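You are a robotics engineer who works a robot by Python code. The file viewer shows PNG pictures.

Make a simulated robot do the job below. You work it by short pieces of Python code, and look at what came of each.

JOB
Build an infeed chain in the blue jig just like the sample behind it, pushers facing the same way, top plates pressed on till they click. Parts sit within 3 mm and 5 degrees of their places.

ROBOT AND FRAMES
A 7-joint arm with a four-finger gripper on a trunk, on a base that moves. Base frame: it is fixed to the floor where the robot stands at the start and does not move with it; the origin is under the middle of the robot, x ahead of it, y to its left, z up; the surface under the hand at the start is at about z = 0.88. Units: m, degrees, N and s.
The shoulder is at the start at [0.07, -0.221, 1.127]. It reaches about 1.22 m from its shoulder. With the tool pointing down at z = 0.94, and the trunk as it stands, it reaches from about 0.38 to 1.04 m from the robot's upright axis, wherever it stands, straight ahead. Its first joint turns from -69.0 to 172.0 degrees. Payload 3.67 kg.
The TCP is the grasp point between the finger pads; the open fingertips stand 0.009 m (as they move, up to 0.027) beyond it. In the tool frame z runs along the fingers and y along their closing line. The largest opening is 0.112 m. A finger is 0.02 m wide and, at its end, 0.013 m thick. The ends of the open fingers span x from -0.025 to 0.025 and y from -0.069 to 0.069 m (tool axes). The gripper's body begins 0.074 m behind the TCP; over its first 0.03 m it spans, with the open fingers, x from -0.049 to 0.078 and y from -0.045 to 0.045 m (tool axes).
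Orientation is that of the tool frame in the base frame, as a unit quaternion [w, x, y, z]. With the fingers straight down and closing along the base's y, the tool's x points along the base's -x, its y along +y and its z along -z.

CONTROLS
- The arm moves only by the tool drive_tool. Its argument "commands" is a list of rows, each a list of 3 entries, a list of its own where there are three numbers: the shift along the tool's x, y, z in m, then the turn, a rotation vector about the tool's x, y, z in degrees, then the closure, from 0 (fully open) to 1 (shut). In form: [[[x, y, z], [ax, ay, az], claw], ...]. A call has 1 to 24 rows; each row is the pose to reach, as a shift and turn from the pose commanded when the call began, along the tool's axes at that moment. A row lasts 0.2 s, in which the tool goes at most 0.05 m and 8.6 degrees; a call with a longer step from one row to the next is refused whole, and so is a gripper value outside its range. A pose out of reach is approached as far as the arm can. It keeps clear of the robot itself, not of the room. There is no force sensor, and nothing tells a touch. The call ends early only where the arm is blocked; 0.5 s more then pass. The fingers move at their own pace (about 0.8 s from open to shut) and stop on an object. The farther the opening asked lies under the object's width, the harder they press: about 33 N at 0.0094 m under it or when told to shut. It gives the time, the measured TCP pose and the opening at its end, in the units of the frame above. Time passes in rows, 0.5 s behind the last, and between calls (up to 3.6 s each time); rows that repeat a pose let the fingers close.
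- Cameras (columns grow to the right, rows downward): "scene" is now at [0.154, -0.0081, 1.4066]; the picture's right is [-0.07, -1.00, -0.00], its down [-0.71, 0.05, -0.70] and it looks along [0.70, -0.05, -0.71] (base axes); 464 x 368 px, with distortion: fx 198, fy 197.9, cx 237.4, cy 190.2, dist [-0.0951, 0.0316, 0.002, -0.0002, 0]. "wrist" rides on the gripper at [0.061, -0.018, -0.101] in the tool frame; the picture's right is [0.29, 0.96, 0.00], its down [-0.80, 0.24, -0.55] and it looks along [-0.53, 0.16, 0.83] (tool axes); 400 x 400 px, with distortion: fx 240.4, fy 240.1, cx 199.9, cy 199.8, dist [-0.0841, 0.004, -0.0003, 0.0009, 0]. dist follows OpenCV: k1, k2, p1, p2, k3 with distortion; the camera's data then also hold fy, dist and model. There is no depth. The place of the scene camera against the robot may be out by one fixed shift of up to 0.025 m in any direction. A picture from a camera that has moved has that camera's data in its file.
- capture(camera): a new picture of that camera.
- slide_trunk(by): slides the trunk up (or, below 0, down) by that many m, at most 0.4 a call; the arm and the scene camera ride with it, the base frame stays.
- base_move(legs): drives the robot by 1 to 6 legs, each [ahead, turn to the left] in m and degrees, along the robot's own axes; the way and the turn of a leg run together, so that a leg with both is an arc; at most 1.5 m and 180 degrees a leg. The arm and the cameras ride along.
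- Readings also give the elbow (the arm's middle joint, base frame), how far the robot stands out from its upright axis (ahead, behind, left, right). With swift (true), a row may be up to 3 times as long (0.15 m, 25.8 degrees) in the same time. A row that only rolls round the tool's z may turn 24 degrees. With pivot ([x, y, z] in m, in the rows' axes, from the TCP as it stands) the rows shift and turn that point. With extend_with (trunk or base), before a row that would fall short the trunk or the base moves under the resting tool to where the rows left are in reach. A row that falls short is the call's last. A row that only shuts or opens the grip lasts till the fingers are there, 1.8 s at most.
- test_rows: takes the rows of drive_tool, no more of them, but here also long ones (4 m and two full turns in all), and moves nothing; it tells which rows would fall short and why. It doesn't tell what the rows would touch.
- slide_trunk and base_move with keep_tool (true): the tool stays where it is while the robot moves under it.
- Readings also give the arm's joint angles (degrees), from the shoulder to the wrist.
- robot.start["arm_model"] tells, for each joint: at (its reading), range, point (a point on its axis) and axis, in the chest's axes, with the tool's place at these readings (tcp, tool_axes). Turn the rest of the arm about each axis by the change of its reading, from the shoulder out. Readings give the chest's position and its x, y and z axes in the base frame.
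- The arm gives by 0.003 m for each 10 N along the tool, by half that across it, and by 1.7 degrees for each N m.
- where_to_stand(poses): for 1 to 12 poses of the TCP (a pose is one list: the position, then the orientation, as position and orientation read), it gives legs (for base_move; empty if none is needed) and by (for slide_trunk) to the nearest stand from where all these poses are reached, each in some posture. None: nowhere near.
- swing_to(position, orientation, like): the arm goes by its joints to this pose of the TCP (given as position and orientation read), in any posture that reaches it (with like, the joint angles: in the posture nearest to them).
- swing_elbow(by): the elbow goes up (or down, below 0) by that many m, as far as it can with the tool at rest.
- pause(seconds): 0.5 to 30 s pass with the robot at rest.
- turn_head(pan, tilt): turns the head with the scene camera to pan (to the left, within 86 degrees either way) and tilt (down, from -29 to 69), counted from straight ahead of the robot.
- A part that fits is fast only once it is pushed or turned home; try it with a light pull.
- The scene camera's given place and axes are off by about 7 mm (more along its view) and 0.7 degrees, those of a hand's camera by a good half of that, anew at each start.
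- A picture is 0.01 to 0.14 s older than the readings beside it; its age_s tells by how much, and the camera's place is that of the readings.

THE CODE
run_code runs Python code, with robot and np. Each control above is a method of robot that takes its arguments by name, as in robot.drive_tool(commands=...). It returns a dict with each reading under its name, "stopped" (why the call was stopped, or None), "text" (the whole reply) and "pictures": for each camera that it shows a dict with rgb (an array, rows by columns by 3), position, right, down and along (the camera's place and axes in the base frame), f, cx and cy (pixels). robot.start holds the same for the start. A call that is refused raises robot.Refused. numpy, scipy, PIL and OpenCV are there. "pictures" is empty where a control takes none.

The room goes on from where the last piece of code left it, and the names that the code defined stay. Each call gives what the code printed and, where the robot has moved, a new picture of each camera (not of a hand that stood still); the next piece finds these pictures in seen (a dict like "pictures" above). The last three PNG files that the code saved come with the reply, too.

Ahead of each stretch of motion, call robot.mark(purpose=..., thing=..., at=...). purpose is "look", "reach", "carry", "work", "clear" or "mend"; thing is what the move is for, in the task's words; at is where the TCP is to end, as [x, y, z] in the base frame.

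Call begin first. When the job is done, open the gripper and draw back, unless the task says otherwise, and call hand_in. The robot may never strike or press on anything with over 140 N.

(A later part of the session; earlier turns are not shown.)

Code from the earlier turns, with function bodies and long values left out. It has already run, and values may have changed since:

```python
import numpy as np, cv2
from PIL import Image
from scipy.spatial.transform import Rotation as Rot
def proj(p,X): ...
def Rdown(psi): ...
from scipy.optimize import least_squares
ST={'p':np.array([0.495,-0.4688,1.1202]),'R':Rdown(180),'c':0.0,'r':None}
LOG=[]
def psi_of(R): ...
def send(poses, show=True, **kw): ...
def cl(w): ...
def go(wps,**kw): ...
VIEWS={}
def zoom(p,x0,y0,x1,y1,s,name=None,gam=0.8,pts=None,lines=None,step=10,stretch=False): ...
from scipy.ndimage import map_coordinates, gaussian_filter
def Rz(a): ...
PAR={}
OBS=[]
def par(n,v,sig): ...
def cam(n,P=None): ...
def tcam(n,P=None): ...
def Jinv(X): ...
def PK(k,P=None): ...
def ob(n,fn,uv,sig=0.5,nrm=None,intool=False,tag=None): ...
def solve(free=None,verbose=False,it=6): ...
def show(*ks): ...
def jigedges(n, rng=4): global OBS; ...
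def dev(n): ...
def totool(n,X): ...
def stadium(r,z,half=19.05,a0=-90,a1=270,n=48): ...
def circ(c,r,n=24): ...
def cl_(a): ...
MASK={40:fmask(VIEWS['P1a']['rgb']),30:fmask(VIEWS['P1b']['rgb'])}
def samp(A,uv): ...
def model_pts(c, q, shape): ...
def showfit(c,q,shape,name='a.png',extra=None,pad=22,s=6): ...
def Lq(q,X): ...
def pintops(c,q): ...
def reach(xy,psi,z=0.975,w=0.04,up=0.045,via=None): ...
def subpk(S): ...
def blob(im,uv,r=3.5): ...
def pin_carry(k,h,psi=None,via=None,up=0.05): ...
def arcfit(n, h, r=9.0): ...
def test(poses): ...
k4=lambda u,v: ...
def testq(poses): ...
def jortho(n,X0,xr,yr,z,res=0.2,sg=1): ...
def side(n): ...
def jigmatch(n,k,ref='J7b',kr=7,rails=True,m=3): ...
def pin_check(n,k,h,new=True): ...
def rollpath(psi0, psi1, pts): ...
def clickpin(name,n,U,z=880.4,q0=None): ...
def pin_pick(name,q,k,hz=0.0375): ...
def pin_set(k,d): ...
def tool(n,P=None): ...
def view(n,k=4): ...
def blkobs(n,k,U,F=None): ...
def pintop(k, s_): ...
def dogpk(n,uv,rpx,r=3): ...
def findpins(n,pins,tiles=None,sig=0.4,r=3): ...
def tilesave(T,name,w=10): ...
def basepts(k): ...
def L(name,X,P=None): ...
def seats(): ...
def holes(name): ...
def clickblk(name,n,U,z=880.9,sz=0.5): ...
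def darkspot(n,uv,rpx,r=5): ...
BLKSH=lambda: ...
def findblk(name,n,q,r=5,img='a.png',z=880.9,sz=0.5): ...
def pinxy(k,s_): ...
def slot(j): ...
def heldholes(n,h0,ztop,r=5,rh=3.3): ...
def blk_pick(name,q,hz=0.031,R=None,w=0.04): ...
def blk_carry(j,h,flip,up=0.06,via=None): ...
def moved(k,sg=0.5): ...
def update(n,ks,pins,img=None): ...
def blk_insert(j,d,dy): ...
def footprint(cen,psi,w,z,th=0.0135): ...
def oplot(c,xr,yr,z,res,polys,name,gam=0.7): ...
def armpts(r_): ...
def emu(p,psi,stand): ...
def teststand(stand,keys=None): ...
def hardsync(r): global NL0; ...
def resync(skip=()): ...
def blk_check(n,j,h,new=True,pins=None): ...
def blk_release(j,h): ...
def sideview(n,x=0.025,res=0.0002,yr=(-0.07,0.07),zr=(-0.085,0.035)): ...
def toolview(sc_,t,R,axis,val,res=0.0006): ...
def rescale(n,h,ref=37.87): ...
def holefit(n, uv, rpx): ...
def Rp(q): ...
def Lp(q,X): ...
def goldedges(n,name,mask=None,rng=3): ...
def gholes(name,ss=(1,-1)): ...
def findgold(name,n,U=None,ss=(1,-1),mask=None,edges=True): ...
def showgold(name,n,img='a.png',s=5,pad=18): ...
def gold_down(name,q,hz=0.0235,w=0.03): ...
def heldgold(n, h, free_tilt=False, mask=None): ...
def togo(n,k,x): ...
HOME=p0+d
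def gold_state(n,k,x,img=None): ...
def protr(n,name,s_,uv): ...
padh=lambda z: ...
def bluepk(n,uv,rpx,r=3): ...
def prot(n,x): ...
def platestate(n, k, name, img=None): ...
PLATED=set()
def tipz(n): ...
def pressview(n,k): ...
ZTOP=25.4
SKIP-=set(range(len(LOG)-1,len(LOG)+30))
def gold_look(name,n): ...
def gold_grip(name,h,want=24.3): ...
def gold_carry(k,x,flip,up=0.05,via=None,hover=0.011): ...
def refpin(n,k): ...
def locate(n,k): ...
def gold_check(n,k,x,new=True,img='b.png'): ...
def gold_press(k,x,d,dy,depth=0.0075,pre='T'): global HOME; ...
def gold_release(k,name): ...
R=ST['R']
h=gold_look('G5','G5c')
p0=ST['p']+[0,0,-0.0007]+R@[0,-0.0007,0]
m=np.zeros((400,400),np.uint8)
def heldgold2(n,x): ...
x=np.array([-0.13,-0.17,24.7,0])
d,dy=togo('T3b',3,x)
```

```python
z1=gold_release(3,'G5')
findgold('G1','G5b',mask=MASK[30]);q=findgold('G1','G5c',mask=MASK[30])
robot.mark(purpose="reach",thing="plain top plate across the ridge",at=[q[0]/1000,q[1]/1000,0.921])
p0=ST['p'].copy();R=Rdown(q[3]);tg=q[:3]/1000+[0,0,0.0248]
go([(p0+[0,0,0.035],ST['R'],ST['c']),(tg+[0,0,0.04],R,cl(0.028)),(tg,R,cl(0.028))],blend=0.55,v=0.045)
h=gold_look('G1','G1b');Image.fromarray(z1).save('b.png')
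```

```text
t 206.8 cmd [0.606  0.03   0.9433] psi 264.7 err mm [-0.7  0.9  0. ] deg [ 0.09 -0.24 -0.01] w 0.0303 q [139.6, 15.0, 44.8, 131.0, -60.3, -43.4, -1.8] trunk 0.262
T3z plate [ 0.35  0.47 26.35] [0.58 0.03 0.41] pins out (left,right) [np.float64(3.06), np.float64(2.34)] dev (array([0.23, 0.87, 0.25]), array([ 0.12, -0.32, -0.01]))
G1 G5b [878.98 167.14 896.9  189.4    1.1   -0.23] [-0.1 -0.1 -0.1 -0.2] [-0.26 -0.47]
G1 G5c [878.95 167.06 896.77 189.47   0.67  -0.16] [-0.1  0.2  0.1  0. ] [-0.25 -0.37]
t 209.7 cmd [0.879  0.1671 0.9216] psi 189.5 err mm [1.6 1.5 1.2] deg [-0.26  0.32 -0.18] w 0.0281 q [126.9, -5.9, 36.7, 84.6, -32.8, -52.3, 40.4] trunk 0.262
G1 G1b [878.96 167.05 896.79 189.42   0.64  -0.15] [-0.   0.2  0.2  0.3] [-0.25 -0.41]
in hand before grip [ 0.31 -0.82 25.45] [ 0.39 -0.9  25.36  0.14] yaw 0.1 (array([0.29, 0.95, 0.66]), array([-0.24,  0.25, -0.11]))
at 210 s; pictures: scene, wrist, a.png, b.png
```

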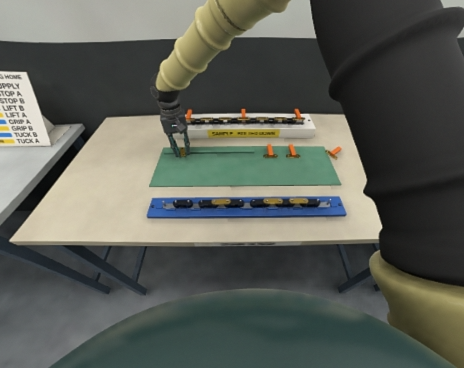

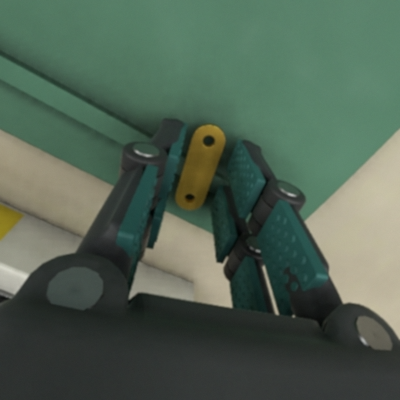

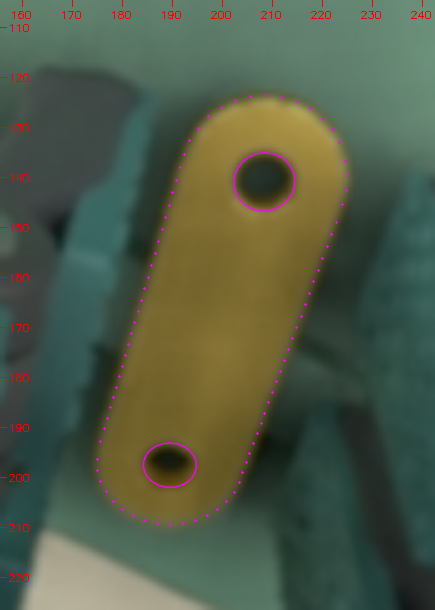

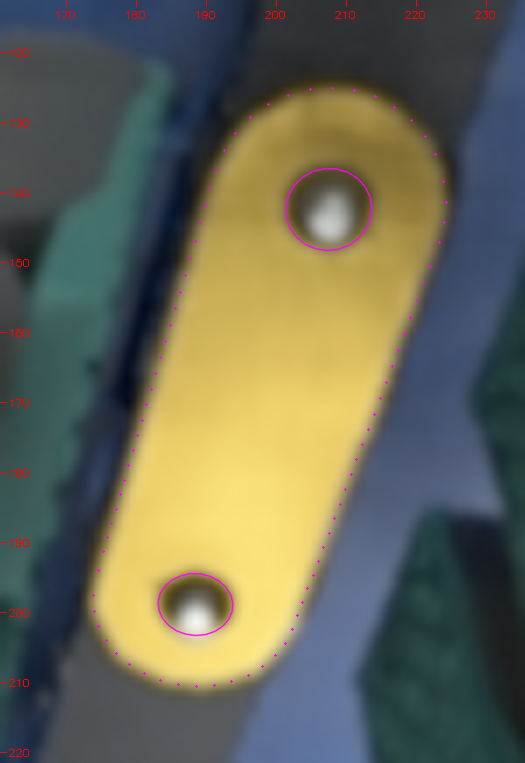

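```python
p0=ST['p']+[0,0,-0.0014]+R@[0,-0.0006,0];SKIP.update(range(len(LOG),len(LOG)+1))
r=send([(p0,R,cl(0.028)),(p0,R,cl(0.024)),(p0,R,cl(0.02)),(p0,R,cl(0.014)),(p0,R,1)]);assert 0.016<r['grip_width']<0.02
view('G1g');x=heldgold2('G1g',np.array([h[0],0,24.6,0]))-[-0.2,0.22,0.6,0];print(x);x[3]=0
d,dy=gold_carry(2,x,1)
x2=heldgold2('T2b',x)-[-0.2,0.22,0.6,0];print(x2,ST['r']['grip_width'],ST['r']['elbow'])
```

```text
t 211.2 cmd [0.8791 0.1665 0.9202] psi 189.5 err mm [1.6 2.1 2.3] deg [ 0.01 -0.11 -0.07] w 0.0181 q [127.1, -5.9, 36.6, 84.9, -33.0, -51.5, 40.5] trunk 0.262
[ 0.47792174 -0.22392375 24.88697685  0.16583524]
t 214.3 cmd [0.6156 0.1073 0.9543] psi 262.9 err mm [ 0.2  0.7 -0.3] deg [0.25 0.07 0.17] w 0.0181 q [137.7, 8.3, 50.0, 124.4, -55.2, -45.2, 0.6] trunk 0.262
resync [ 0.08  0.09  0.06  0.01  0.01 -0.01] 28
held now [ 1.11 -0.18 23.62 -0.08] to go [ -0.76  -0.56 -10.74] turn -0.15 dev (array([ 0.67,  0.37, -0.32]), array([ 0.22, -0.03,  0.16]))
[ 0.53113026 -0.30811417 24.58938121  0.07579185] 0.0181 [0.5482, -0.245, 1.4974]
at 214 s; pictures: scene, wrist, b.png
```

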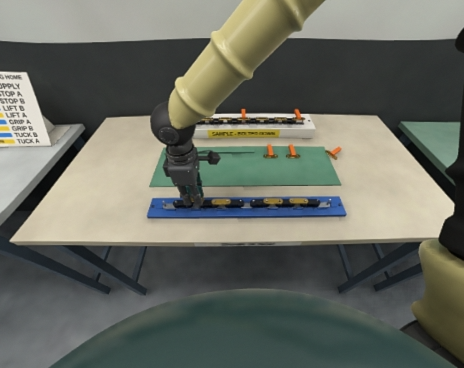

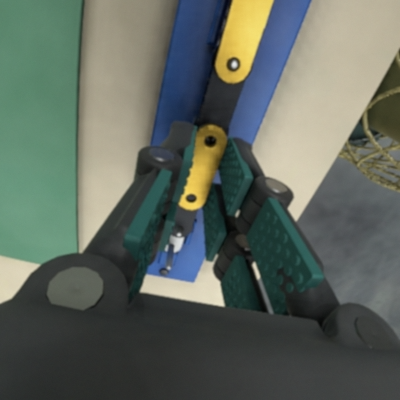

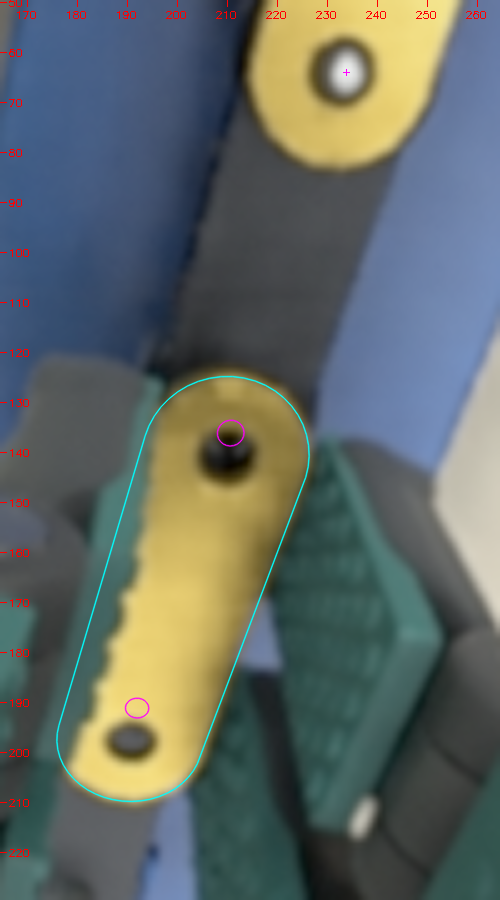

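```python
def gold_press(k,x,d,dy,depth=0.0075,pre='T',pull=0.0036):
    global HOME
    assert np.abs(d[:2]).max()<0.003 and abs(dy)<2
    p0=ST['p'].copy();R=Rz(dy)@ST['R'];HOME=p0+d
    robot.mark(purpose="work",thing="press the top plate home on link %d"%k,at=HOME.tolist())
    SKIP.update(range(len(LOG),len(LOG)+3))
    r=send([(HOME+[0,0,z],R,1) for z in (-d[2]-0.0015,0.006,0.003,0.0)])
    n=pre+'%dc'%k;view(n);pr=prot(n,x);print('threaded',pr);Z=[zoom(VIEWS[n],170,115,235,225,5,gam=0.7)]
    if min(a[1] for a in pr)<-0.5 or r['position'][2]-HOME[2]>0.0045:
        Image.fromarray(np.hstack(Z)).save('a.png');raise RuntimeError('not threaded')
    send([(HOME-[0,0,z],R,1) for z in (depth*0.6,depth)])
    n=pre+'%dd'%k;locate(n,k);p1=prot(n,x);t,Rt=tool(n);print('pressed',p1,'plate top %.2f'%Jinv(t+Rt@x[:3]/1000)[2]);Z.append(zoom(VIEWS[n],170,115,235,225,5,gam=0.7))
    robot.mark(purpose="work",thing="light pull on the top plate of link %d"%k,at=(HOME+[0,0,pull]).tolist())
    send([(HOME+[0,0,z],R,1) for z in (-0.001,pull)])
    n=pre+'%de'%k;locate(n,k);p2=prot(n,x);t,Rt=tool(n);print('pulled',p2,'plate top %.2f'%Jinv(t+Rt@x[:3]/1000)[2]);Z.append(zoom(VIEWS[n],170,115,235,225,5,gam=0.7))
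    Image.fromarray(np.hstack(Z)).save('a.png')
    return np.mean([a[1] for a in p2])
x=(x+x2)/2;x[3]=0;d,dy=togo('T2b',2,x)
out=gold_press(2,x,d,dy)
a=zoom(VIEWS['P7a'],230,35,335,165,7);b=zoom(VIEWS['P6a'],20,0,110,130,7)
Image.fromarray(np.hstack([a,b])).save('b.png')
```

```text
t 215.4 cmd [0.6149 0.1069 0.9434] psi 262.7 err mm [ 0.3 -0.3 -0.8] deg [ 0.23 -0.1   0.24] w 0.0181 q [137.2, 7.7, 49.5, 124.7, -56.3, -44.2, 1.6] trunk 0.262
threaded [([210.34, 142.3], 1.5), ([190.86, 200.92], 3.05)]
t 216.1 cmd [0.6149 0.1069 0.9359] psi 262.7 err mm [ 0.  -0.3  6.5] deg [ 0.05 -0.41  0.33] w 0.0181 q [137.3, 7.5, 49.3, 124.7, -56.5, -43.9, 1.8] trunk 0.262
pressed [([210.35, 142.64], 2.01), ([190.83, 200.99], 3.12)] plate top 25.11
t 217.5 cmd [0.6149 0.1069 0.947 ] psi 262.7 err mm [ 0.8 -0.2 -1.7] deg [ 0.22 -0.26  0.33] w 0.0181 q [137.5, 7.7, 49.5, 124.8, -56.1, -44.1, 1.4] trunk 0.262
pulled [([210.44, 142.48], 1.78), ([190.87, 200.98], 3.11)] plate top 27.61
at 218 s; pictures: scene, wrist, a.png, b.png
```

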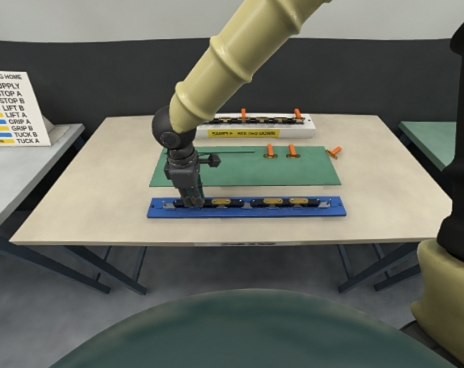

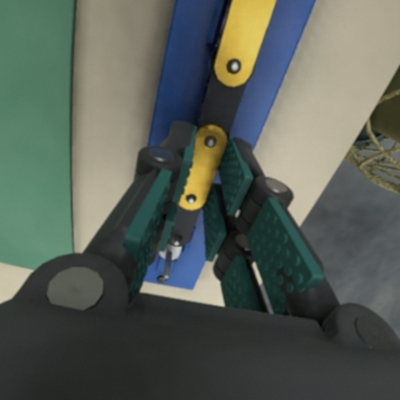

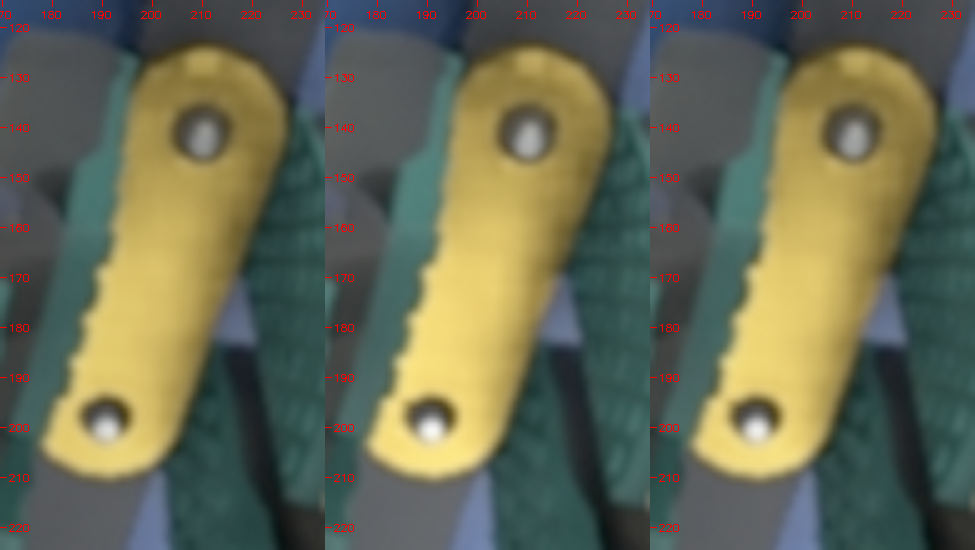

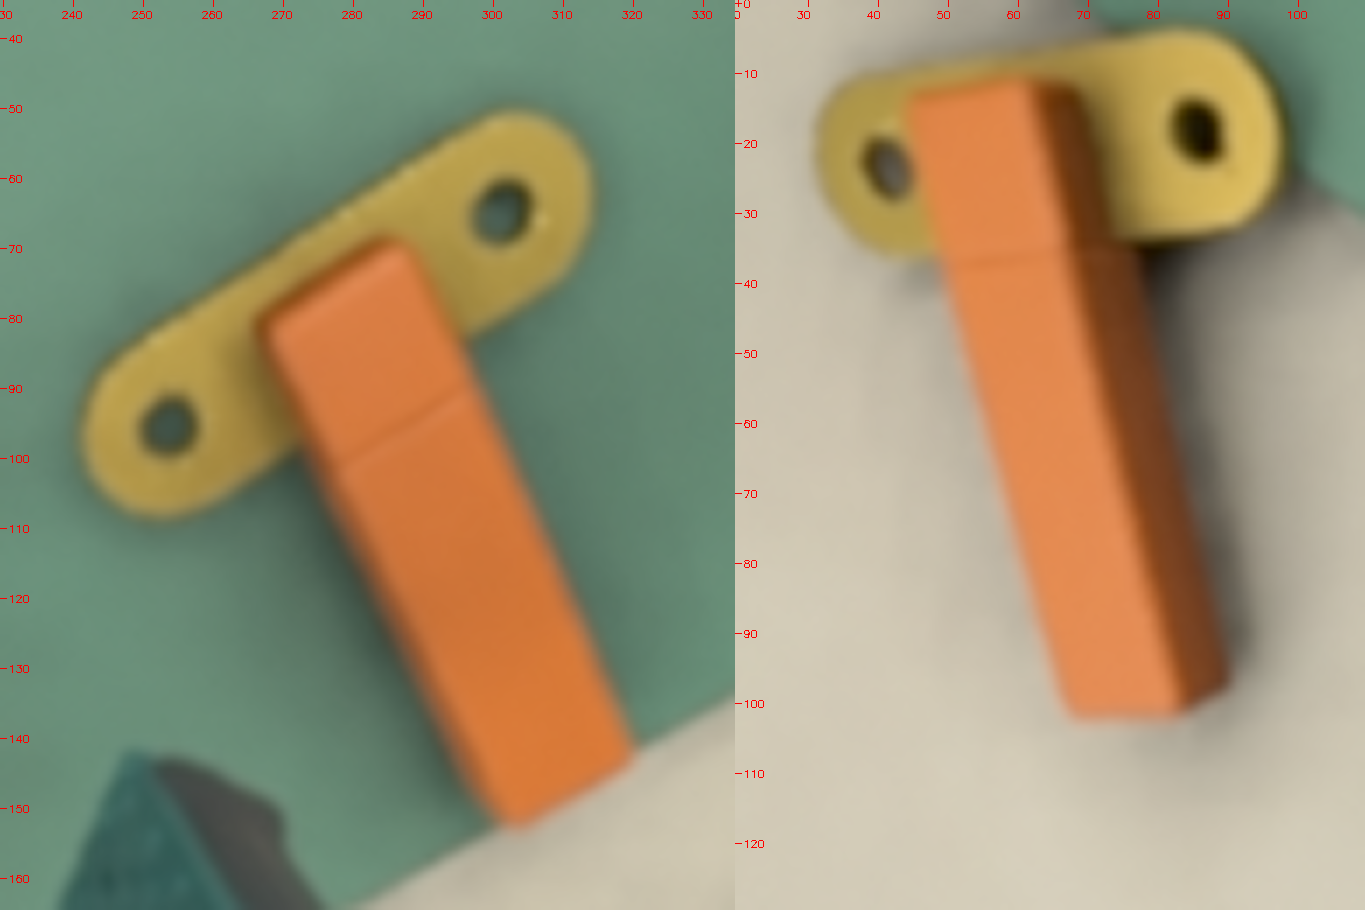

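```python
z1=gold_release(2,'G1')
par('U2',[816,-260,889,84,0,0],[10,10,2,5,1,1])
findgold('U2','P7a',[(301.3,64.6),(253.8,95.5)],mask=MASK[40])
par('bar',[7.5,7,-57,13],[2,3,5,4])  # half width, near end, far end, top height over the plate's top
def barpts(name,idx): return lambda P:Lp(P[name],[[[-P['bar'][0],P['bar'][1],P['bar'][3]],[P['bar'][0],P['bar'][1],P['bar'][3]],[P['bar'][0],P['bar'][2],P['bar'][3]],[-P['bar'][0],P['bar'][2],P['bar'][3]]][i] for i in idx])
ob('P7a',barpts('U2',[0,1,2,3]),[(267.5,81.5),(286.5,70),(320.5,142.5),(303,153.5)],0.6,tag='bar');solve(['U2','bar']);show('U2','bar')
q=PAR['U2'].copy();q[:2]+=(Rz(84.1)@[90,0,0])[:2];print(q)
R=Rdown(174.1);tg=Lp(q,[0,-29.5,0])
robot.mark(purpose="reach",thing="first pusher plate",at=[tg[0],tg[1],0.92])
reach(tg[:2],174.1,z=0.96,w=0.03,up=0.04);resync()
c=view('U1a');zoom(c,130,40,290,220,5,'a.png');Image.fromarray(z1).save('b.png')
```

```text
t 218.4 cmd [0.6149 0.1069 0.9437] psi 262.7 err mm [ 0.7  1.5 -0.3] deg [-0.09 -0.08  0.08] w 0.0303 q [137.4, 7.4, 49.3, 124.6, -55.9, -44.2, 1.7] trunk 0.262
T2z plate [ 1.06  0.18 25.99] [-1.31 -0.01  0.32] pins out (left,right) [np.float64(2.93), np.float64(1.89)] dev (array([ 0.44,  1.37, -0.01]), array([-0.07, -0.09,  0.04]))
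U2 P7a [ 814.66 -255.26  889.04   84.14   -0.04    0.05] [-0.   0.1  0.1  0.1] [-0.25 -0.41]
U2 [ 814.75 -255.26  888.67   84.52   -0.57   -0.68] +- [0.22 0.15 0.77 0.28 0.91 0.82]
bar [  7.31   5.09 -57.96   8.49] +- [0.22 0.49 0.93 1.4 ]
[ 824.00126014 -165.73974288  888.67301578   84.52087274   -0.56663199   -0.67618291]
t 222.3 cmd [ 0.8534 -0.1686  0.96  ] psi 174.1 err mm [ 0.5 -1.4 -0.4] deg [-0.11  0.12 -0.06] w 0.0303 q [139.5, 18.7, 20.6, 103.7, -38.6, -47.5, 39.0] trunk 0.262
resync [ 0.03 -0.05 -0.03 -0.    0.   -0.  ] 29
at 222 s; pictures: scene, wrist, a.png, b.png
```

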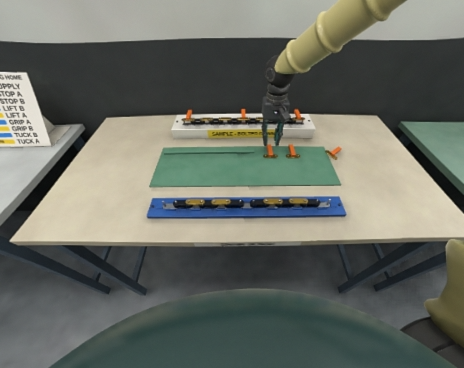

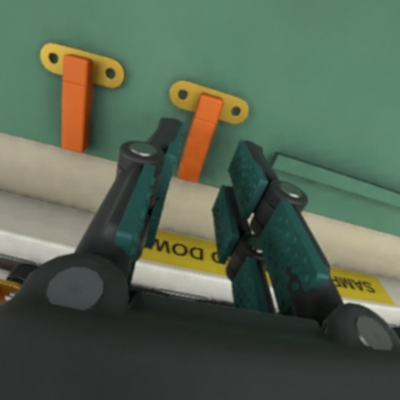

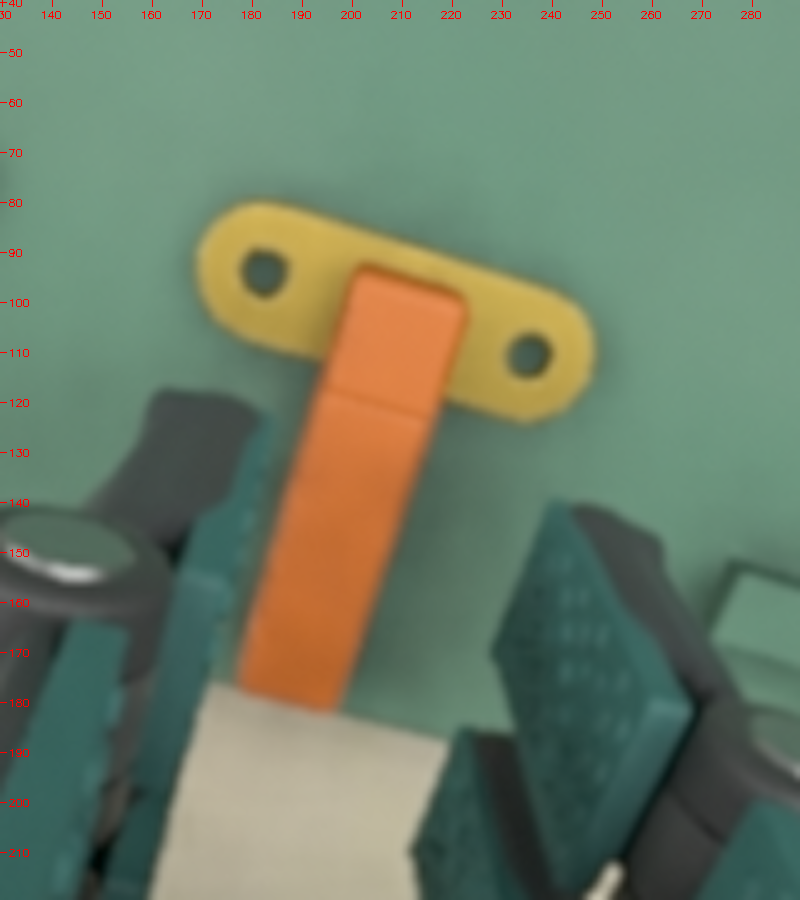

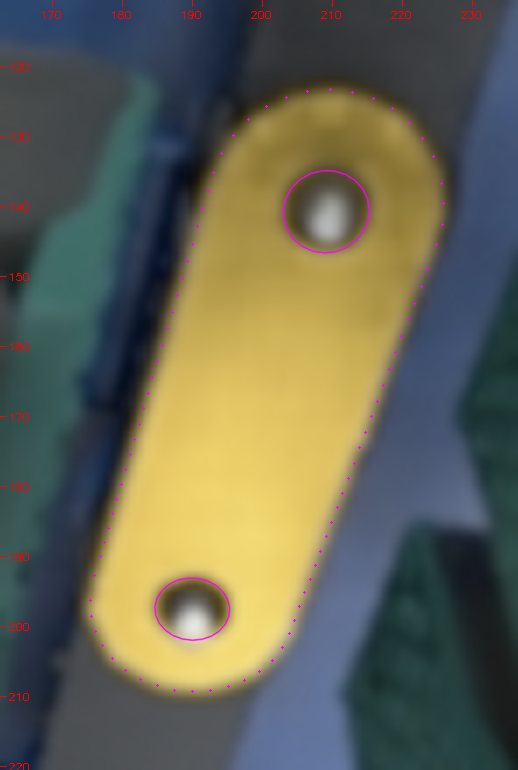

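```python
par('U1',[824,-165.7,888.8,84.1,0,0],[10,10,1,5,.5,.5])
findgold('U1','U1a',[(235.5,110.5),(182.5,94)],mask=MASK[30]);findgold('U2','U1a',[(111,73.5),(53,58.5)],mask=MASK[30])
ob('U1a',barpts('U1',[0,1,2,3]),[(201,94),(223.5,100),(197.2,182.7),(176.8,177.6)],0.6,tag='bar')
ob('U1a',barpts('U2',[0,1,2,3]),[(63,56),(90,59.5),(84,152.5),(60.7,148.8)],1.0,tag='bar')
solve(['U1','U2','bar','vU1a','vP7a']);show('U1','U2','bar')
def push_down(name,q,hz=29.0,R=None,w=0.028):
    R=Rdown(q[3]+90) if R is None else R
    tg=q[:3]/1000-R@np.array([29.8,0,hz])/1000-np.r_[dev(name+'a')[0][:2],0]/2000
    go([(tg-R@[0,0,0.015],R,cl(w)),(tg,R,cl(w))],v=0.025,blend=0.4);n=name+'b';view(n);q2=findgold(name,n,mask=MASK[30]);h=totool(n,q2[:3]/1000)*1000
    print('in hand before grip',h.round(2),'axes',np.degrees(Rot.from_matrix(tool(n)[1].T@Rp(q2)@UREL.T).as_rotvec()).round(2),dev(n));showgold(name,n);return h
UREL=Rdown(90).T      # plate axes in the tool frame when held square
h=push_down('U1',PAR['U1'].copy())
```

```text
U1 U1a [ 823.13 -168.89  888.41   84.21    0.01   -0.  ] [-0.   0.   0.   0.1] [-0.25 -0.41]
U2 U1a [ 814.56 -255.35  889.01   84.63   -0.42   -1.25] [0.1 0.2 0.  0.3] [-0.26 -0.4 ]
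U1 [ 823.6  -168.6   888.59   84.38   -0.17   -0.04] +- [0.27 0.32 0.63 0.24 0.47 0.47]
U2 [ 814.79 -255.28  888.35   84.49   -0.41   -0.8 ] +- [0.23 0.22 0.57 0.19 0.65 0.51]
bar [  7.67   5.22 -58.1    8.39] +- [0.14 0.25 0.46 0.69]
t 223.4 cmd [ 0.853  -0.1709  0.9176] psi 174.4 err mm [ 1.1  0.7 -0.4] deg [-0.11  0.01 -0.34] w 0.0281 q [136.4, 18.2, 19.8, 104.0, -40.4, -43.9, 40.1] trunk 0.262
U1 U1b [ 823.61 -168.59  888.51   84.36   -0.16   -0.11] [-0.1  0.   0.1  0.2] [-0.26 -0.41]
in hand before grip [29.94 -0.63 29.44] axes [-0.28 -0.14 -0.24] (array([ 0.44, -0.  ,  0.36]), array([-0.17, -0.  , -0.25]))
at 223 s; pictures: scene, wrist, a.png
```

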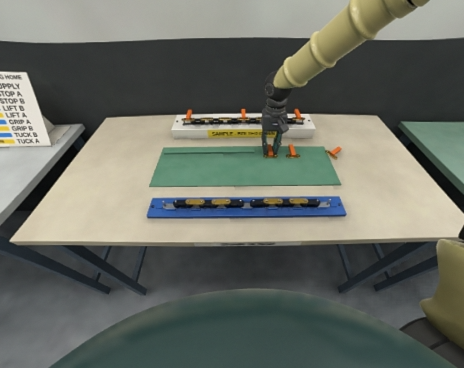

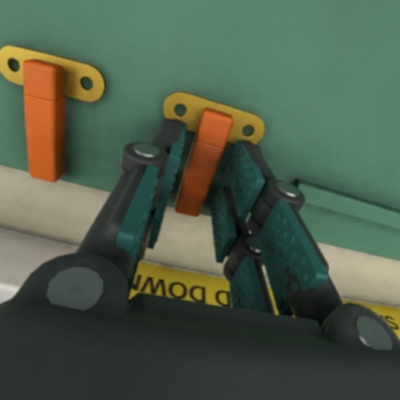

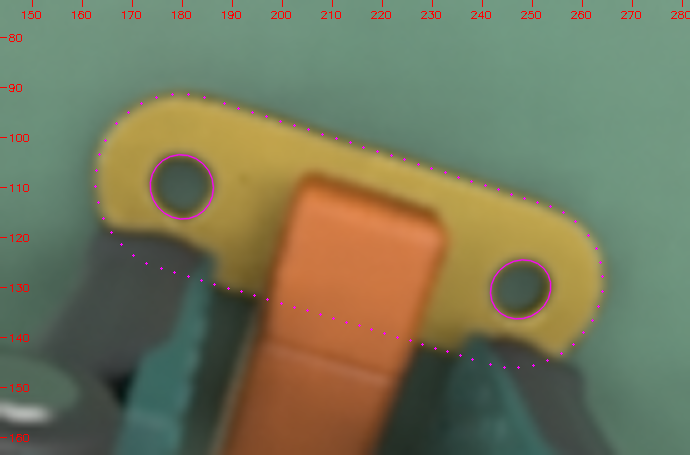

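```python
def heldpush(n,x):
    c=tcam(n);U=[]
    for s_ in(1,-1):
        X=np.array([x[0],x[1]+s_*19.05,x[2]+0.4])/1000;U.append(holefit(n,proj(c,X),240*0.0032/np.linalg.norm(X-c['position'])))
    f=lambda v:np.r_[(proj(c,pushpts(v,-0.4))-U).ravel()/0.15,(v[2]-x[2])/1.5]
    return least_squares(f,np.r_[x[:3],0]).x
def pushpts(v,h_=0): return np.array([[v[0]-s_*19.05*np.sin(np.radians(v[3])),v[1]+s_*19.05*np.cos(np.radians(v[3])),v[2]-h_] for s_ in(1,-1)])/1000
def push_grip(name,h,want=28.6):
    R=ST['R'];p=ST['p']+R@np.array([0,h[1]*0.7,h[2]-want])/1000
    r=send([(p,R,ST['c']),(p,R,cl(0.02)),(p,R,1)]);assert 0.012<r['grip_width']<0.018
    n=name+'g';view(n);x=heldpush(n,np.array([h[0],0,want]));print('held',x.round(2));return x
def plocate(n,k,tiles=None):
    view(n);jigedges(n);solve(['v'+n]);c=cam(n)
    for kk,s_ in((k-1,-1),(k+1,1)):
        if 1<=kk<=7:
            uv=proj(c,pintop(kk,s_)(PAR));u,v=bluepk(n,uv,3,4);ob(n,pintop(kk,s_),u,0.7,tag='top')
    solve(['v'+n]);jigedges(n);solve(['v'+n])
def ptogo(n,k,x):
    t,R=tool(n);W=t+pushpts(x)@R.T;e=W[0]-W[1];d=L('L%d'%k,[0,0,ZTOP])-W.mean(0)
    dy=(PAR['L%d'%k][3]-np.degrees(np.arctan2(e[1],e[0]))+90)%180-90
    return d,dy
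def pshow(n,k,x,img=None,s=5,box=(100,60,320,170)):
    cc=cam(n);pts_=[o['uv'][0] for o in OBS if o['v']==n and str(o['tag']).startswith('top')]
    return zoom(VIEWS[n],*box,s,img,gam=0.7,pts=pts_,lines=[proj(cc,L('L%d'%k,circ([s_*19.05,0,28.8],1.5))) for s_ in(1,-1)]+[(proj(tcam(n),circ(X*1000,3.3)/1000),(0,255,255)) for X in pushpts(x)])
def push_carry(k,x,up=0.05,hover=0.011):
    q=PAR['L%d'%k];R=Rdown(q[3]+90+x[3]);tg=L('L%d'%k,[0,0,ZTOP])-R@x[:3]/1000
    robot.mark(purpose="carry",thing="pusher plate onto the pins of link %d"%k,at=tg.tolist())
    p0=ST['p'].copy()
    go([(p0+[0,0,up],ST['R'],1),(tg+[0,0,0.04],R,1),(tg+[0,0,hover],R,1)],blend=0.5,v=0.045);resync()
    n='V%db'%k;plocate(n,k);d,dy=ptogo(n,k,x);print('held now',heldpush(n,x).round(2),'to go',(d*1000).round(2),'turn %.2f'%dy,'dev',dev(n));pshow(n,k,x,'b.png');return d,dy
x=push_grip('U1',h)
d,dy=push_carry(1,x)
```

```text
t 225.1 cmd [ 0.853  -0.1714  0.9168] psi 174.4 err mm [-0.2 -0.1 -0.9] deg [-0.11  0.12  0.12] w 0.0159 q [136.3, 18.3, 19.9, 104.1, -40.5, -43.9, 39.7] trunk 0.262
held [30.36 -0.07 28.    0.12]
t 228.0 cmd [0.6543 0.1799 0.9574] psi 174.3 err mm [-1.   0.   0.4] deg [ 0.11 -0.01 -0.22] w 0.0159 q [146.5, -9.1, 41.5, 114.1, -25.9, -37.4, 66.8] trunk 0.262
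resync [-0.    0.03 -0.01  0.    0.01 -0.  ] 32
held now [30.06  0.27 28.4  -0.11] to go [ -0.13  -0.44 -10.55] turn 0.26 dev (array([ 0.07,  0.27, -0.39]), array([ 0.02, -0.1 , -0.26]))
at 228 s; pictures: scene, wrist, b.png
```

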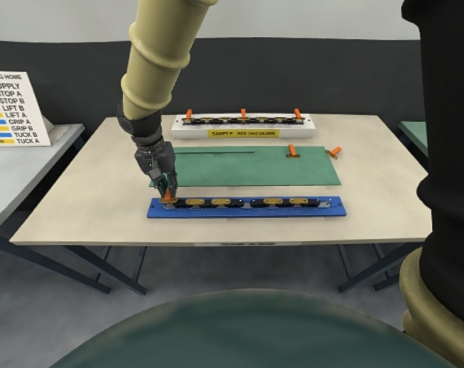

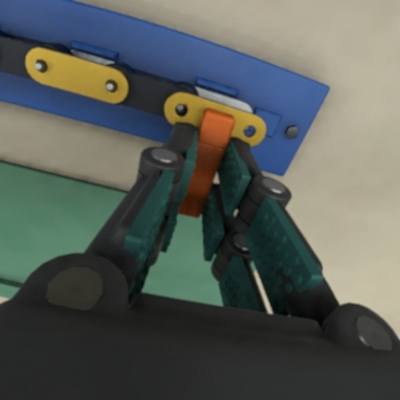

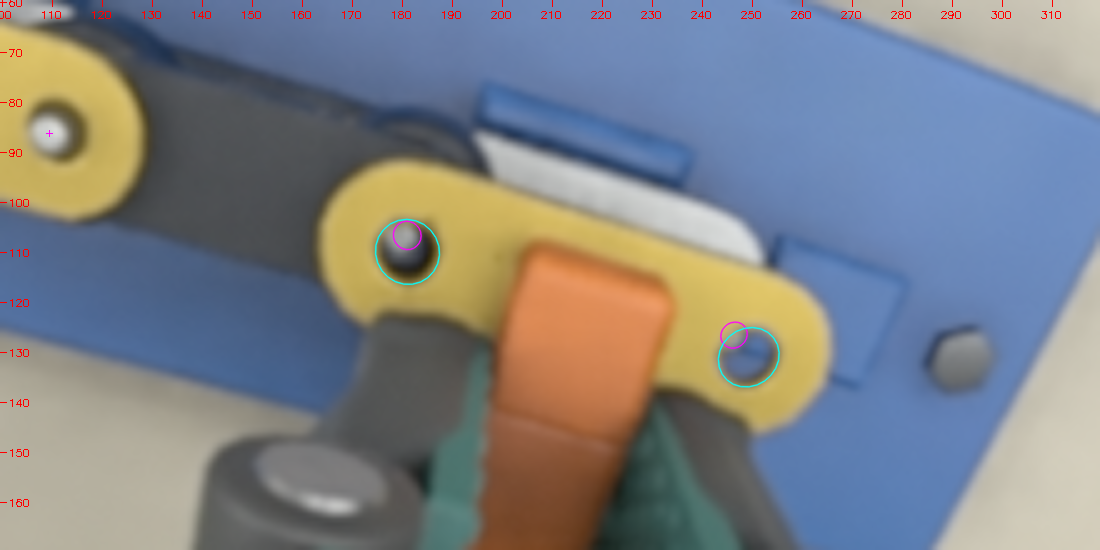

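```python
def pprot(n,x):
    c=tcam(n);out=[]
    for i in(0,1):
        u,v=bluepk(n,proj(c,pushpts(x,2)[i]),3,4);r=least_squares(lambda h_:proj(c,pushpts(x,h_[0])[i])-u,[2.]);out.append((u.round(2).tolist(),round(float(r.x[0]),2)))
    return out
def push_press(k,x,d,dy,depth=0.007,pre='V',pull=0.0036):
    global HOME
    assert np.abs(d[:2]).max()<0.003 and abs(dy)<2
    p0=ST['p'].copy();piv=ST['R']@x[:3]/1000;R=Rz(dy)@ST['R'];d=d+piv-Rz(dy)@piv;HOME=p0+d
    robot.mark(purpose="work",thing="press the pusher plate home on link %d"%k,at=HOME.tolist())
    SKIP.update(range(len(LOG),len(LOG)+3));zz=lambda n:zoom(VIEWS[n],155,85,275,155,5,gam=0.7)
    r=send([(HOME+[0,0,z],R,1) for z in (-d[2]-0.0015,0.006,0.003,0.0)])
    n=pre+'%dc'%k;view(n);pr=pprot(n,x);print('threaded',pr);Z=[zz(n)]
    if min(a[1] for a in pr)<-1 or r['position'][2]-HOME[2]>0.004:
        Image.fromarray(np.hstack(Z)).save('a.png');raise RuntimeError('not threaded')
    send([(HOME-[0,0,z],R,1) for z in (depth*0.6,depth)])
    n=pre+'%dd'%k;plocate(n,k);t,Rt=tool(n);print('pressed',pprot(n,x),'plate top %.2f'%Jinv(t+Rt@x[:3]/1000)[2]);Z.append(zz(n))
    robot.mark(purpose="work",thing="light pull on the pusher plate of link %d"%k,at=(HOME+[0,0,pull]).tolist())
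    send([(HOME+[0,0,z],R,1) for z in (-0.001,pull)])
    n=pre+'%de'%k;plocate(n,k);t,Rt=tool(n);print('pulled',pprot(n,x),'plate top %.2f'%Jinv(t+Rt@x[:3]/1000)[2]);Z.append(zz(n))
    Image.fromarray(np.vstack(Z)).save('a.png')
push_press(1,x,d,dy)
```

```text
t 228.9 cmd [0.6542 0.1796 0.9468] psi 174.5 err mm [-0.3 -0.7  1.6] deg [ 0.11 -0.01  0.09] w 0.0159 q [145.9, -9.6, 41.1, 114.2, -26.2, -36.6, 66.5] trunk 0.262
threaded [([249.35, 131.75], 1.0), ([180.15, 110.31], 1.13)]
t 229.5 cmd [0.6542 0.1796 0.9398] psi 174.5 err mm [-0.3  1.   7.3] deg [0.13 0.45 0.09] w 0.0159 q [145.0, -9.1, 41.3, 113.9, -27.0, -37.0, 66.9] trunk 0.262
pressed [([250.38, 132.19], 2.33), ([180.75, 110.62], 1.47)] plate top 25.41
t 230.2 cmd [0.6542 0.1796 0.9504] psi 174.5 err mm [-0.8  1.  -2.3] deg [ 0.11 -0.13  0.09] w 0.0159 q [145.8, -9.3, 41.3, 114.3, -27.0, -36.5, 67.1] trunk 0.262
pulled [([250.36, 132.25], 2.38), ([180.7, 110.68], 1.61)] plate top 27.79
at 230 s; pictures: scene, wrist, a.png
```

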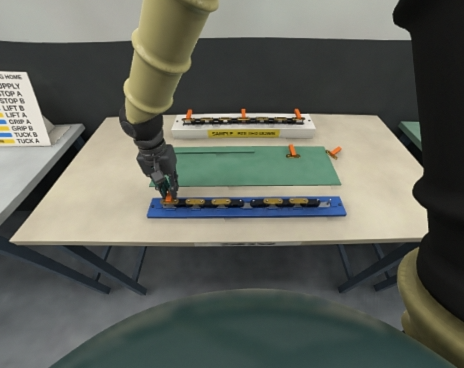

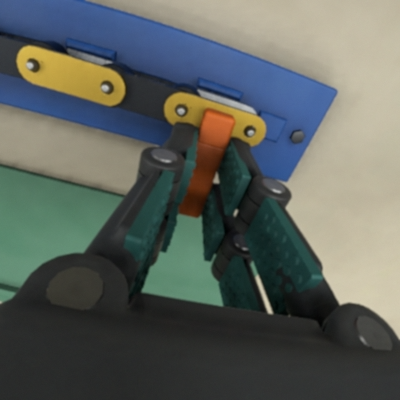

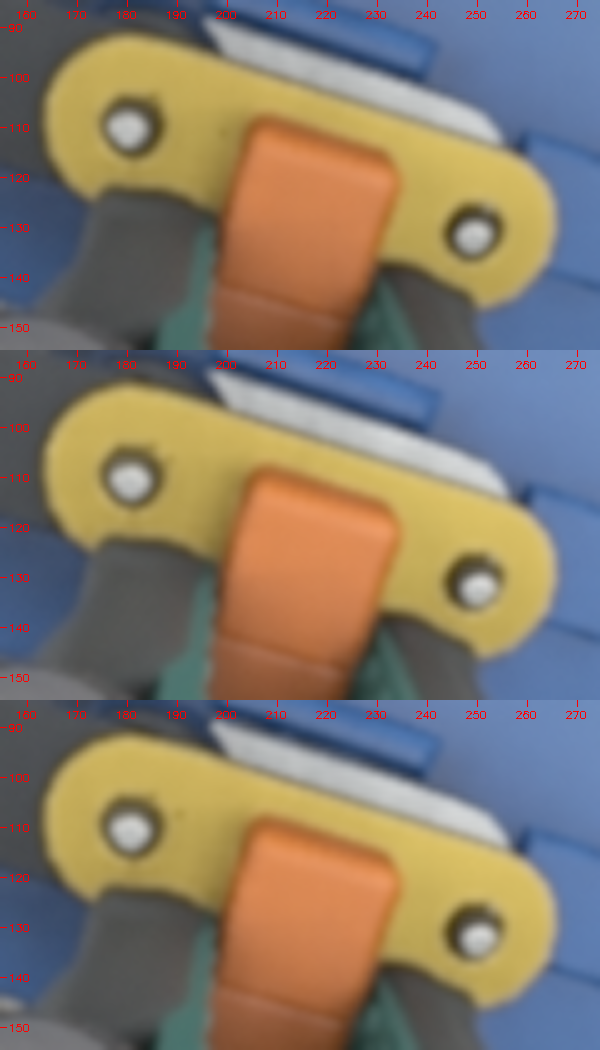

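```python
def push_release(k):
    robot.mark(purpose="clear",thing="pusher plate on link %d"%k,at=HOME.tolist())
    SKIP.add(len(LOG));send([(HOME+[0,0,0.0003],ST['R'],1),(HOME+[0,0,0.0003],ST['R'],cl(0.028))]);PLATED.add(k)
    n='V%dz'%k;plocate(n,k);nm='W'+n;par(nm,np.r_[L('L%d'%k,[0,0,25.5])*1000,PAR['L%d'%k][3],0,0],[2,2,2,3,3,1])
    for _ in range(3): goldedges(n,nm,MASK[30]);solve([nm])
    q=PAR[nm];c=cam(n);print(n,'plate',(Jinv(q[:3]/1000)-[PK(k),0,0]).round(2),(q[3:]-[PAR['jig'][3],0,0]).round(2),'pins out',[protr(n,nm,s_,bluepk(n,proj(c,Lp(q,[s_*19.05,0,2.5])),3,4)[0])[0][0] for s_ in(1,-1)])
    zoom(VIEWS[n],150,70,310,225,5,'b.png',gam=0.8,lines=[proj(c,cl_(barpts(nm,[0,1,2,3])(PAR)))])
    return q
qq=push_release(1);assert abs(qq[4])<3
q=PAR['U2'].copy();q[2]=888.5;R=Rdown(q[3]+90);tg=q[:3]/1000-R@np.array([29.8,0,28.8])/1000
robot.mark(purpose="reach",thing="second pusher plate",at=tg.tolist())
p0=ST['p'].copy()
go([(p0+[0,0,0.035],ST['R'],ST['c']),(tg+[0,0,0.045],R,cl(0.028)),(tg,R,cl(0.028))],blend=0.55,v=0.045)
def push_look(name,n):
    view(n);q2=findgold(name,n,mask=MASK[30]);h=totool(n,q2[:3]/1000)*1000
    print('in hand before grip',h.round(2),'axes',np.degrees(Rot.from_matrix(tool(n)[1].T@Rp(q2)@UREL.T).as_rotvec()).round(2),dev(n));showgold(name,n);return h
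h=push_look('U2','U2b')
```

```text
t 231.1 cmd [0.6542 0.1796 0.9471] psi 174.5 err mm [-0.1 -0.3 -0.2] deg [-0.   -0.01 -0.02] w 0.0275 q [145.7, -9.6, 41.2, 114.2, -26.9, -36.5, 67.2] trunk 0.262
V1z plate [-0.45 -0.84 25.68] [ 0.18  3.69 -0.1 ] pins out [np.float64(1.53), np.float64(0.42)]
Traceback (most recent call last):
  File "code102", line 10, in <module>
    qq=push_release(1);assert abs(qq[4])<3
                              ^^^^^^^^^^^^
AssertionError
at 231 s; pictures: scene, wrist, b.png
```

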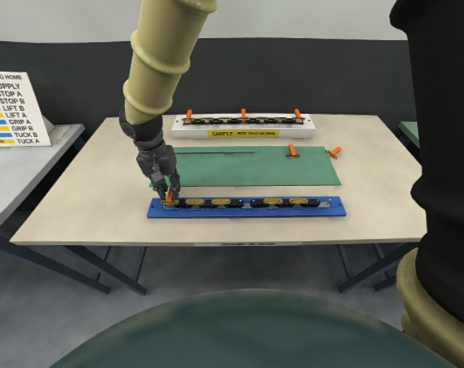

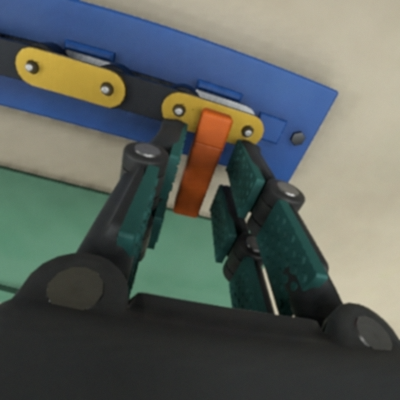

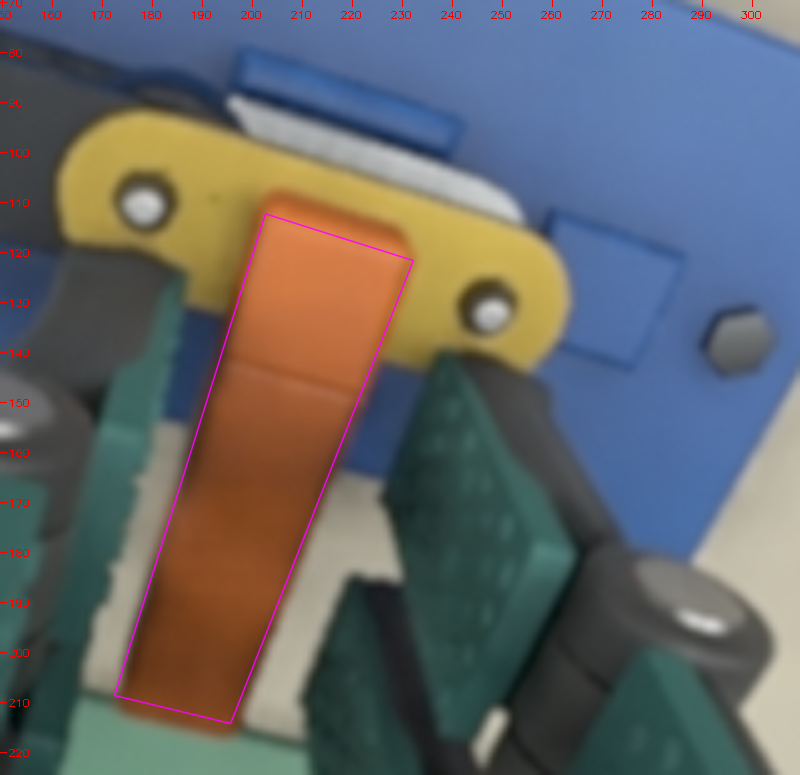

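```python
def barend(n):
    g=VIEWS[n]['rgb'];o=g[...,0]-g[...,1];col=o[200:230,180:188].mean(1);gr=-np.gradient(gaussian_filter(col,0.7));k=np.argmax(gr);return 200+(np.arange(k-2,k+3)*gr[k-2:k+3]).sum()/gr[k-2:k+3].sum()
print([round(barend(n),2) for n in('U1b','U1g','V1b','V1e','V1z')])
def push_release(k):
    robot.mark(purpose="clear",thing="pusher plate on link %d"%k,at=HOME.tolist())
    SKIP.add(len(LOG));send([(HOME+[0,0,0.0003],ST['R'],1),(HOME+[0,0,0.0003],ST['R'],cl(0.028))]);PLATED.add(k)
    n='V%dz'%k;plocate(n,k);return push_state(n,k)
def push_state(n,k):
    nm='W'+n;OBS[:]=[o for o in OBS if o['tag']!=nm+'e'];par(nm,np.r_[L('L%d'%k,[0,0,25.5])*1000,PAR['L%d'%k][3],0,0],[2,2,2,3,.2,.5])
    for _ in range(3): goldedges(n,nm,MASK[30]);solve([nm])
    q=PAR[nm];c=cam(n);print(n,'plate',(Jinv(q[:3]/1000)-[PK(k),0,0]).round(2),(q[3:]-[PAR['jig'][3],0,0]).round(2),'pins out',[protr(n,nm,s_,bluepk(n,proj(c,Lp(q,[s_*19.05,0,2.5])),3,4)[0])[0][0] for s_ in(1,-1)],'bar end row %.1f'%barend(n))
    zoom(VIEWS[n],150,70,310,225,4,'b.png',gam=0.8,lines=[proj(c,cl_(barpts(nm,[0,1,2,3])(PAR)))])
    return q
push_state('V1z',1);assert abs(barend('V1z')-barend('V1e'))<2.5
q=PAR['U2'].copy();q[2]=888.5;R=Rdown(q[3]+90);tg=q[:3]/1000-R@np.array([29.8,0,28.8])/1000
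robot.mark(purpose="reach",thing="second pusher plate",at=tg.tolist())
p0=ST['p'].copy()
go([(p0+[0,0,0.035],ST['R'],ST['c']),(tg+[0,0,0.045],R,cl(0.028)),(tg,R,cl(0.028))],blend=0.55,v=0.045)
def push_look(name,n):
    view(n);q2=findgold(name,n,mask=MASK[30]);h=totool(n,q2[:3]/1000)*1000
    print('in hand before grip',h.round(2),'axes',np.degrees(Rot.from_matrix(tool(n)[1].T@Rp(q2)@UREL.T).as_rotvec()).round(2),dev(n));showgold(name,n);return h
h=push_look('U2','U2b')
```

```text
[np.float64(213.87), np.float64(214.09), np.float64(214.24), np.float64(214.25), np.float64(214.94)]
V1z plate [-0.42 -0.88 25.31] [ 0.25  0.02 -0.06] pins out [np.float64(2.2), np.float64(0.66)] bar end row 214.9
t 234.5 cmd [ 0.8444 -0.2581  0.9173] psi 174.5 err mm [ 0.2 -0.3 -1.8] deg [0.   0.   0.01] w 0.0275 q [138.6, 24.8, 14.9, 105.3, -43.1, -44.2, 34.3] trunk 0.262
U2 U2b [ 814.78 -255.27  888.36   84.42   -0.43   -0.83] [-0.  -0.2 -0.   0.1] [-0.26 -0.4 ]
in hand before grip [29.2   0.77 28.4 ] axes [-0.86 -0.38  0.17] (array([-0.69, -0.64, -0.5 ]), array([-0.03, -0.05,  0.09]))
at 235 s; pictures: scene, wrist, b.png, a.png
```

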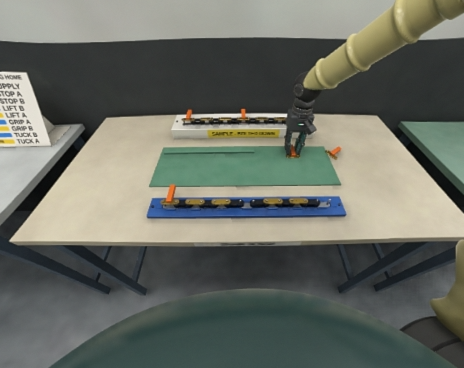

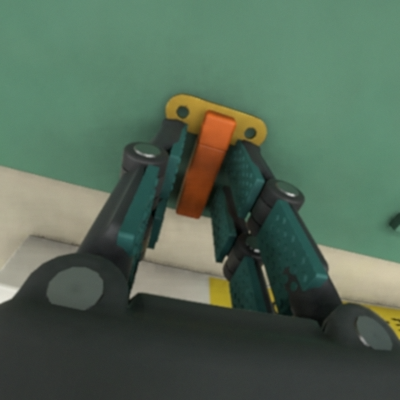

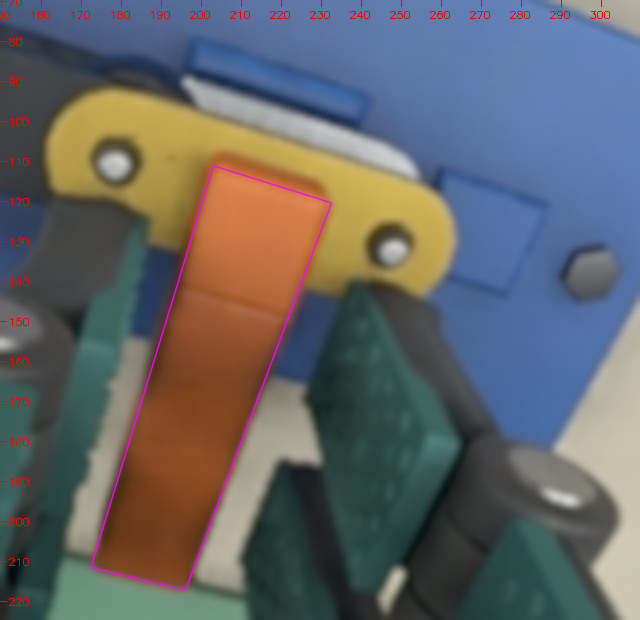

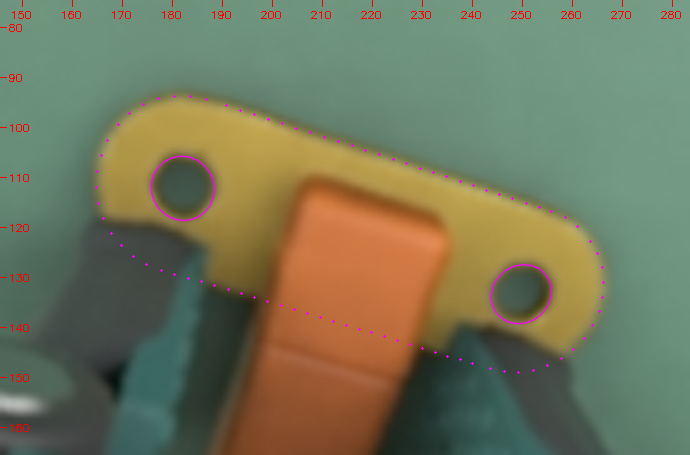

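```python
x=push_grip('U2',h,want=28.4)
d,dy=push_carry(4,x)
```

```text
t 235.6 cmd [ 0.8445 -0.2576  0.9173] psi 174.5 err mm [0.9 0.1 0.1] deg [0.01 0.11 0.12] w 0.0158 q [138.6, 24.8, 15.1, 105.2, -42.9, -44.3, 34.3] trunk 0.262
held [29.76 -0.05 28.69  0.09]
t 238.1 cmd [ 0.6292 -0.0479  0.9581] psi 174.7 err mm [-0.6  0.1  0.2] deg [ 0.01  0.11 -0.17] w 0.0158 q [152.7, 8.1, 26.0, 132.1, -37.2, -31.3, 58.8] trunk 0.262
resync [ 0.01 -0.01 -0.    0.    0.01  0.  ] 35
held now [29.64  0.09 28.04 -0.  ] to go [ -0.21  -0.49 -10.33] turn 0.15 dev (array([ 0.19,  0.45, -0.67]), array([-0.07,  0.  , -0.15]))
at 238 s; pictures: scene, wrist, b.png
```

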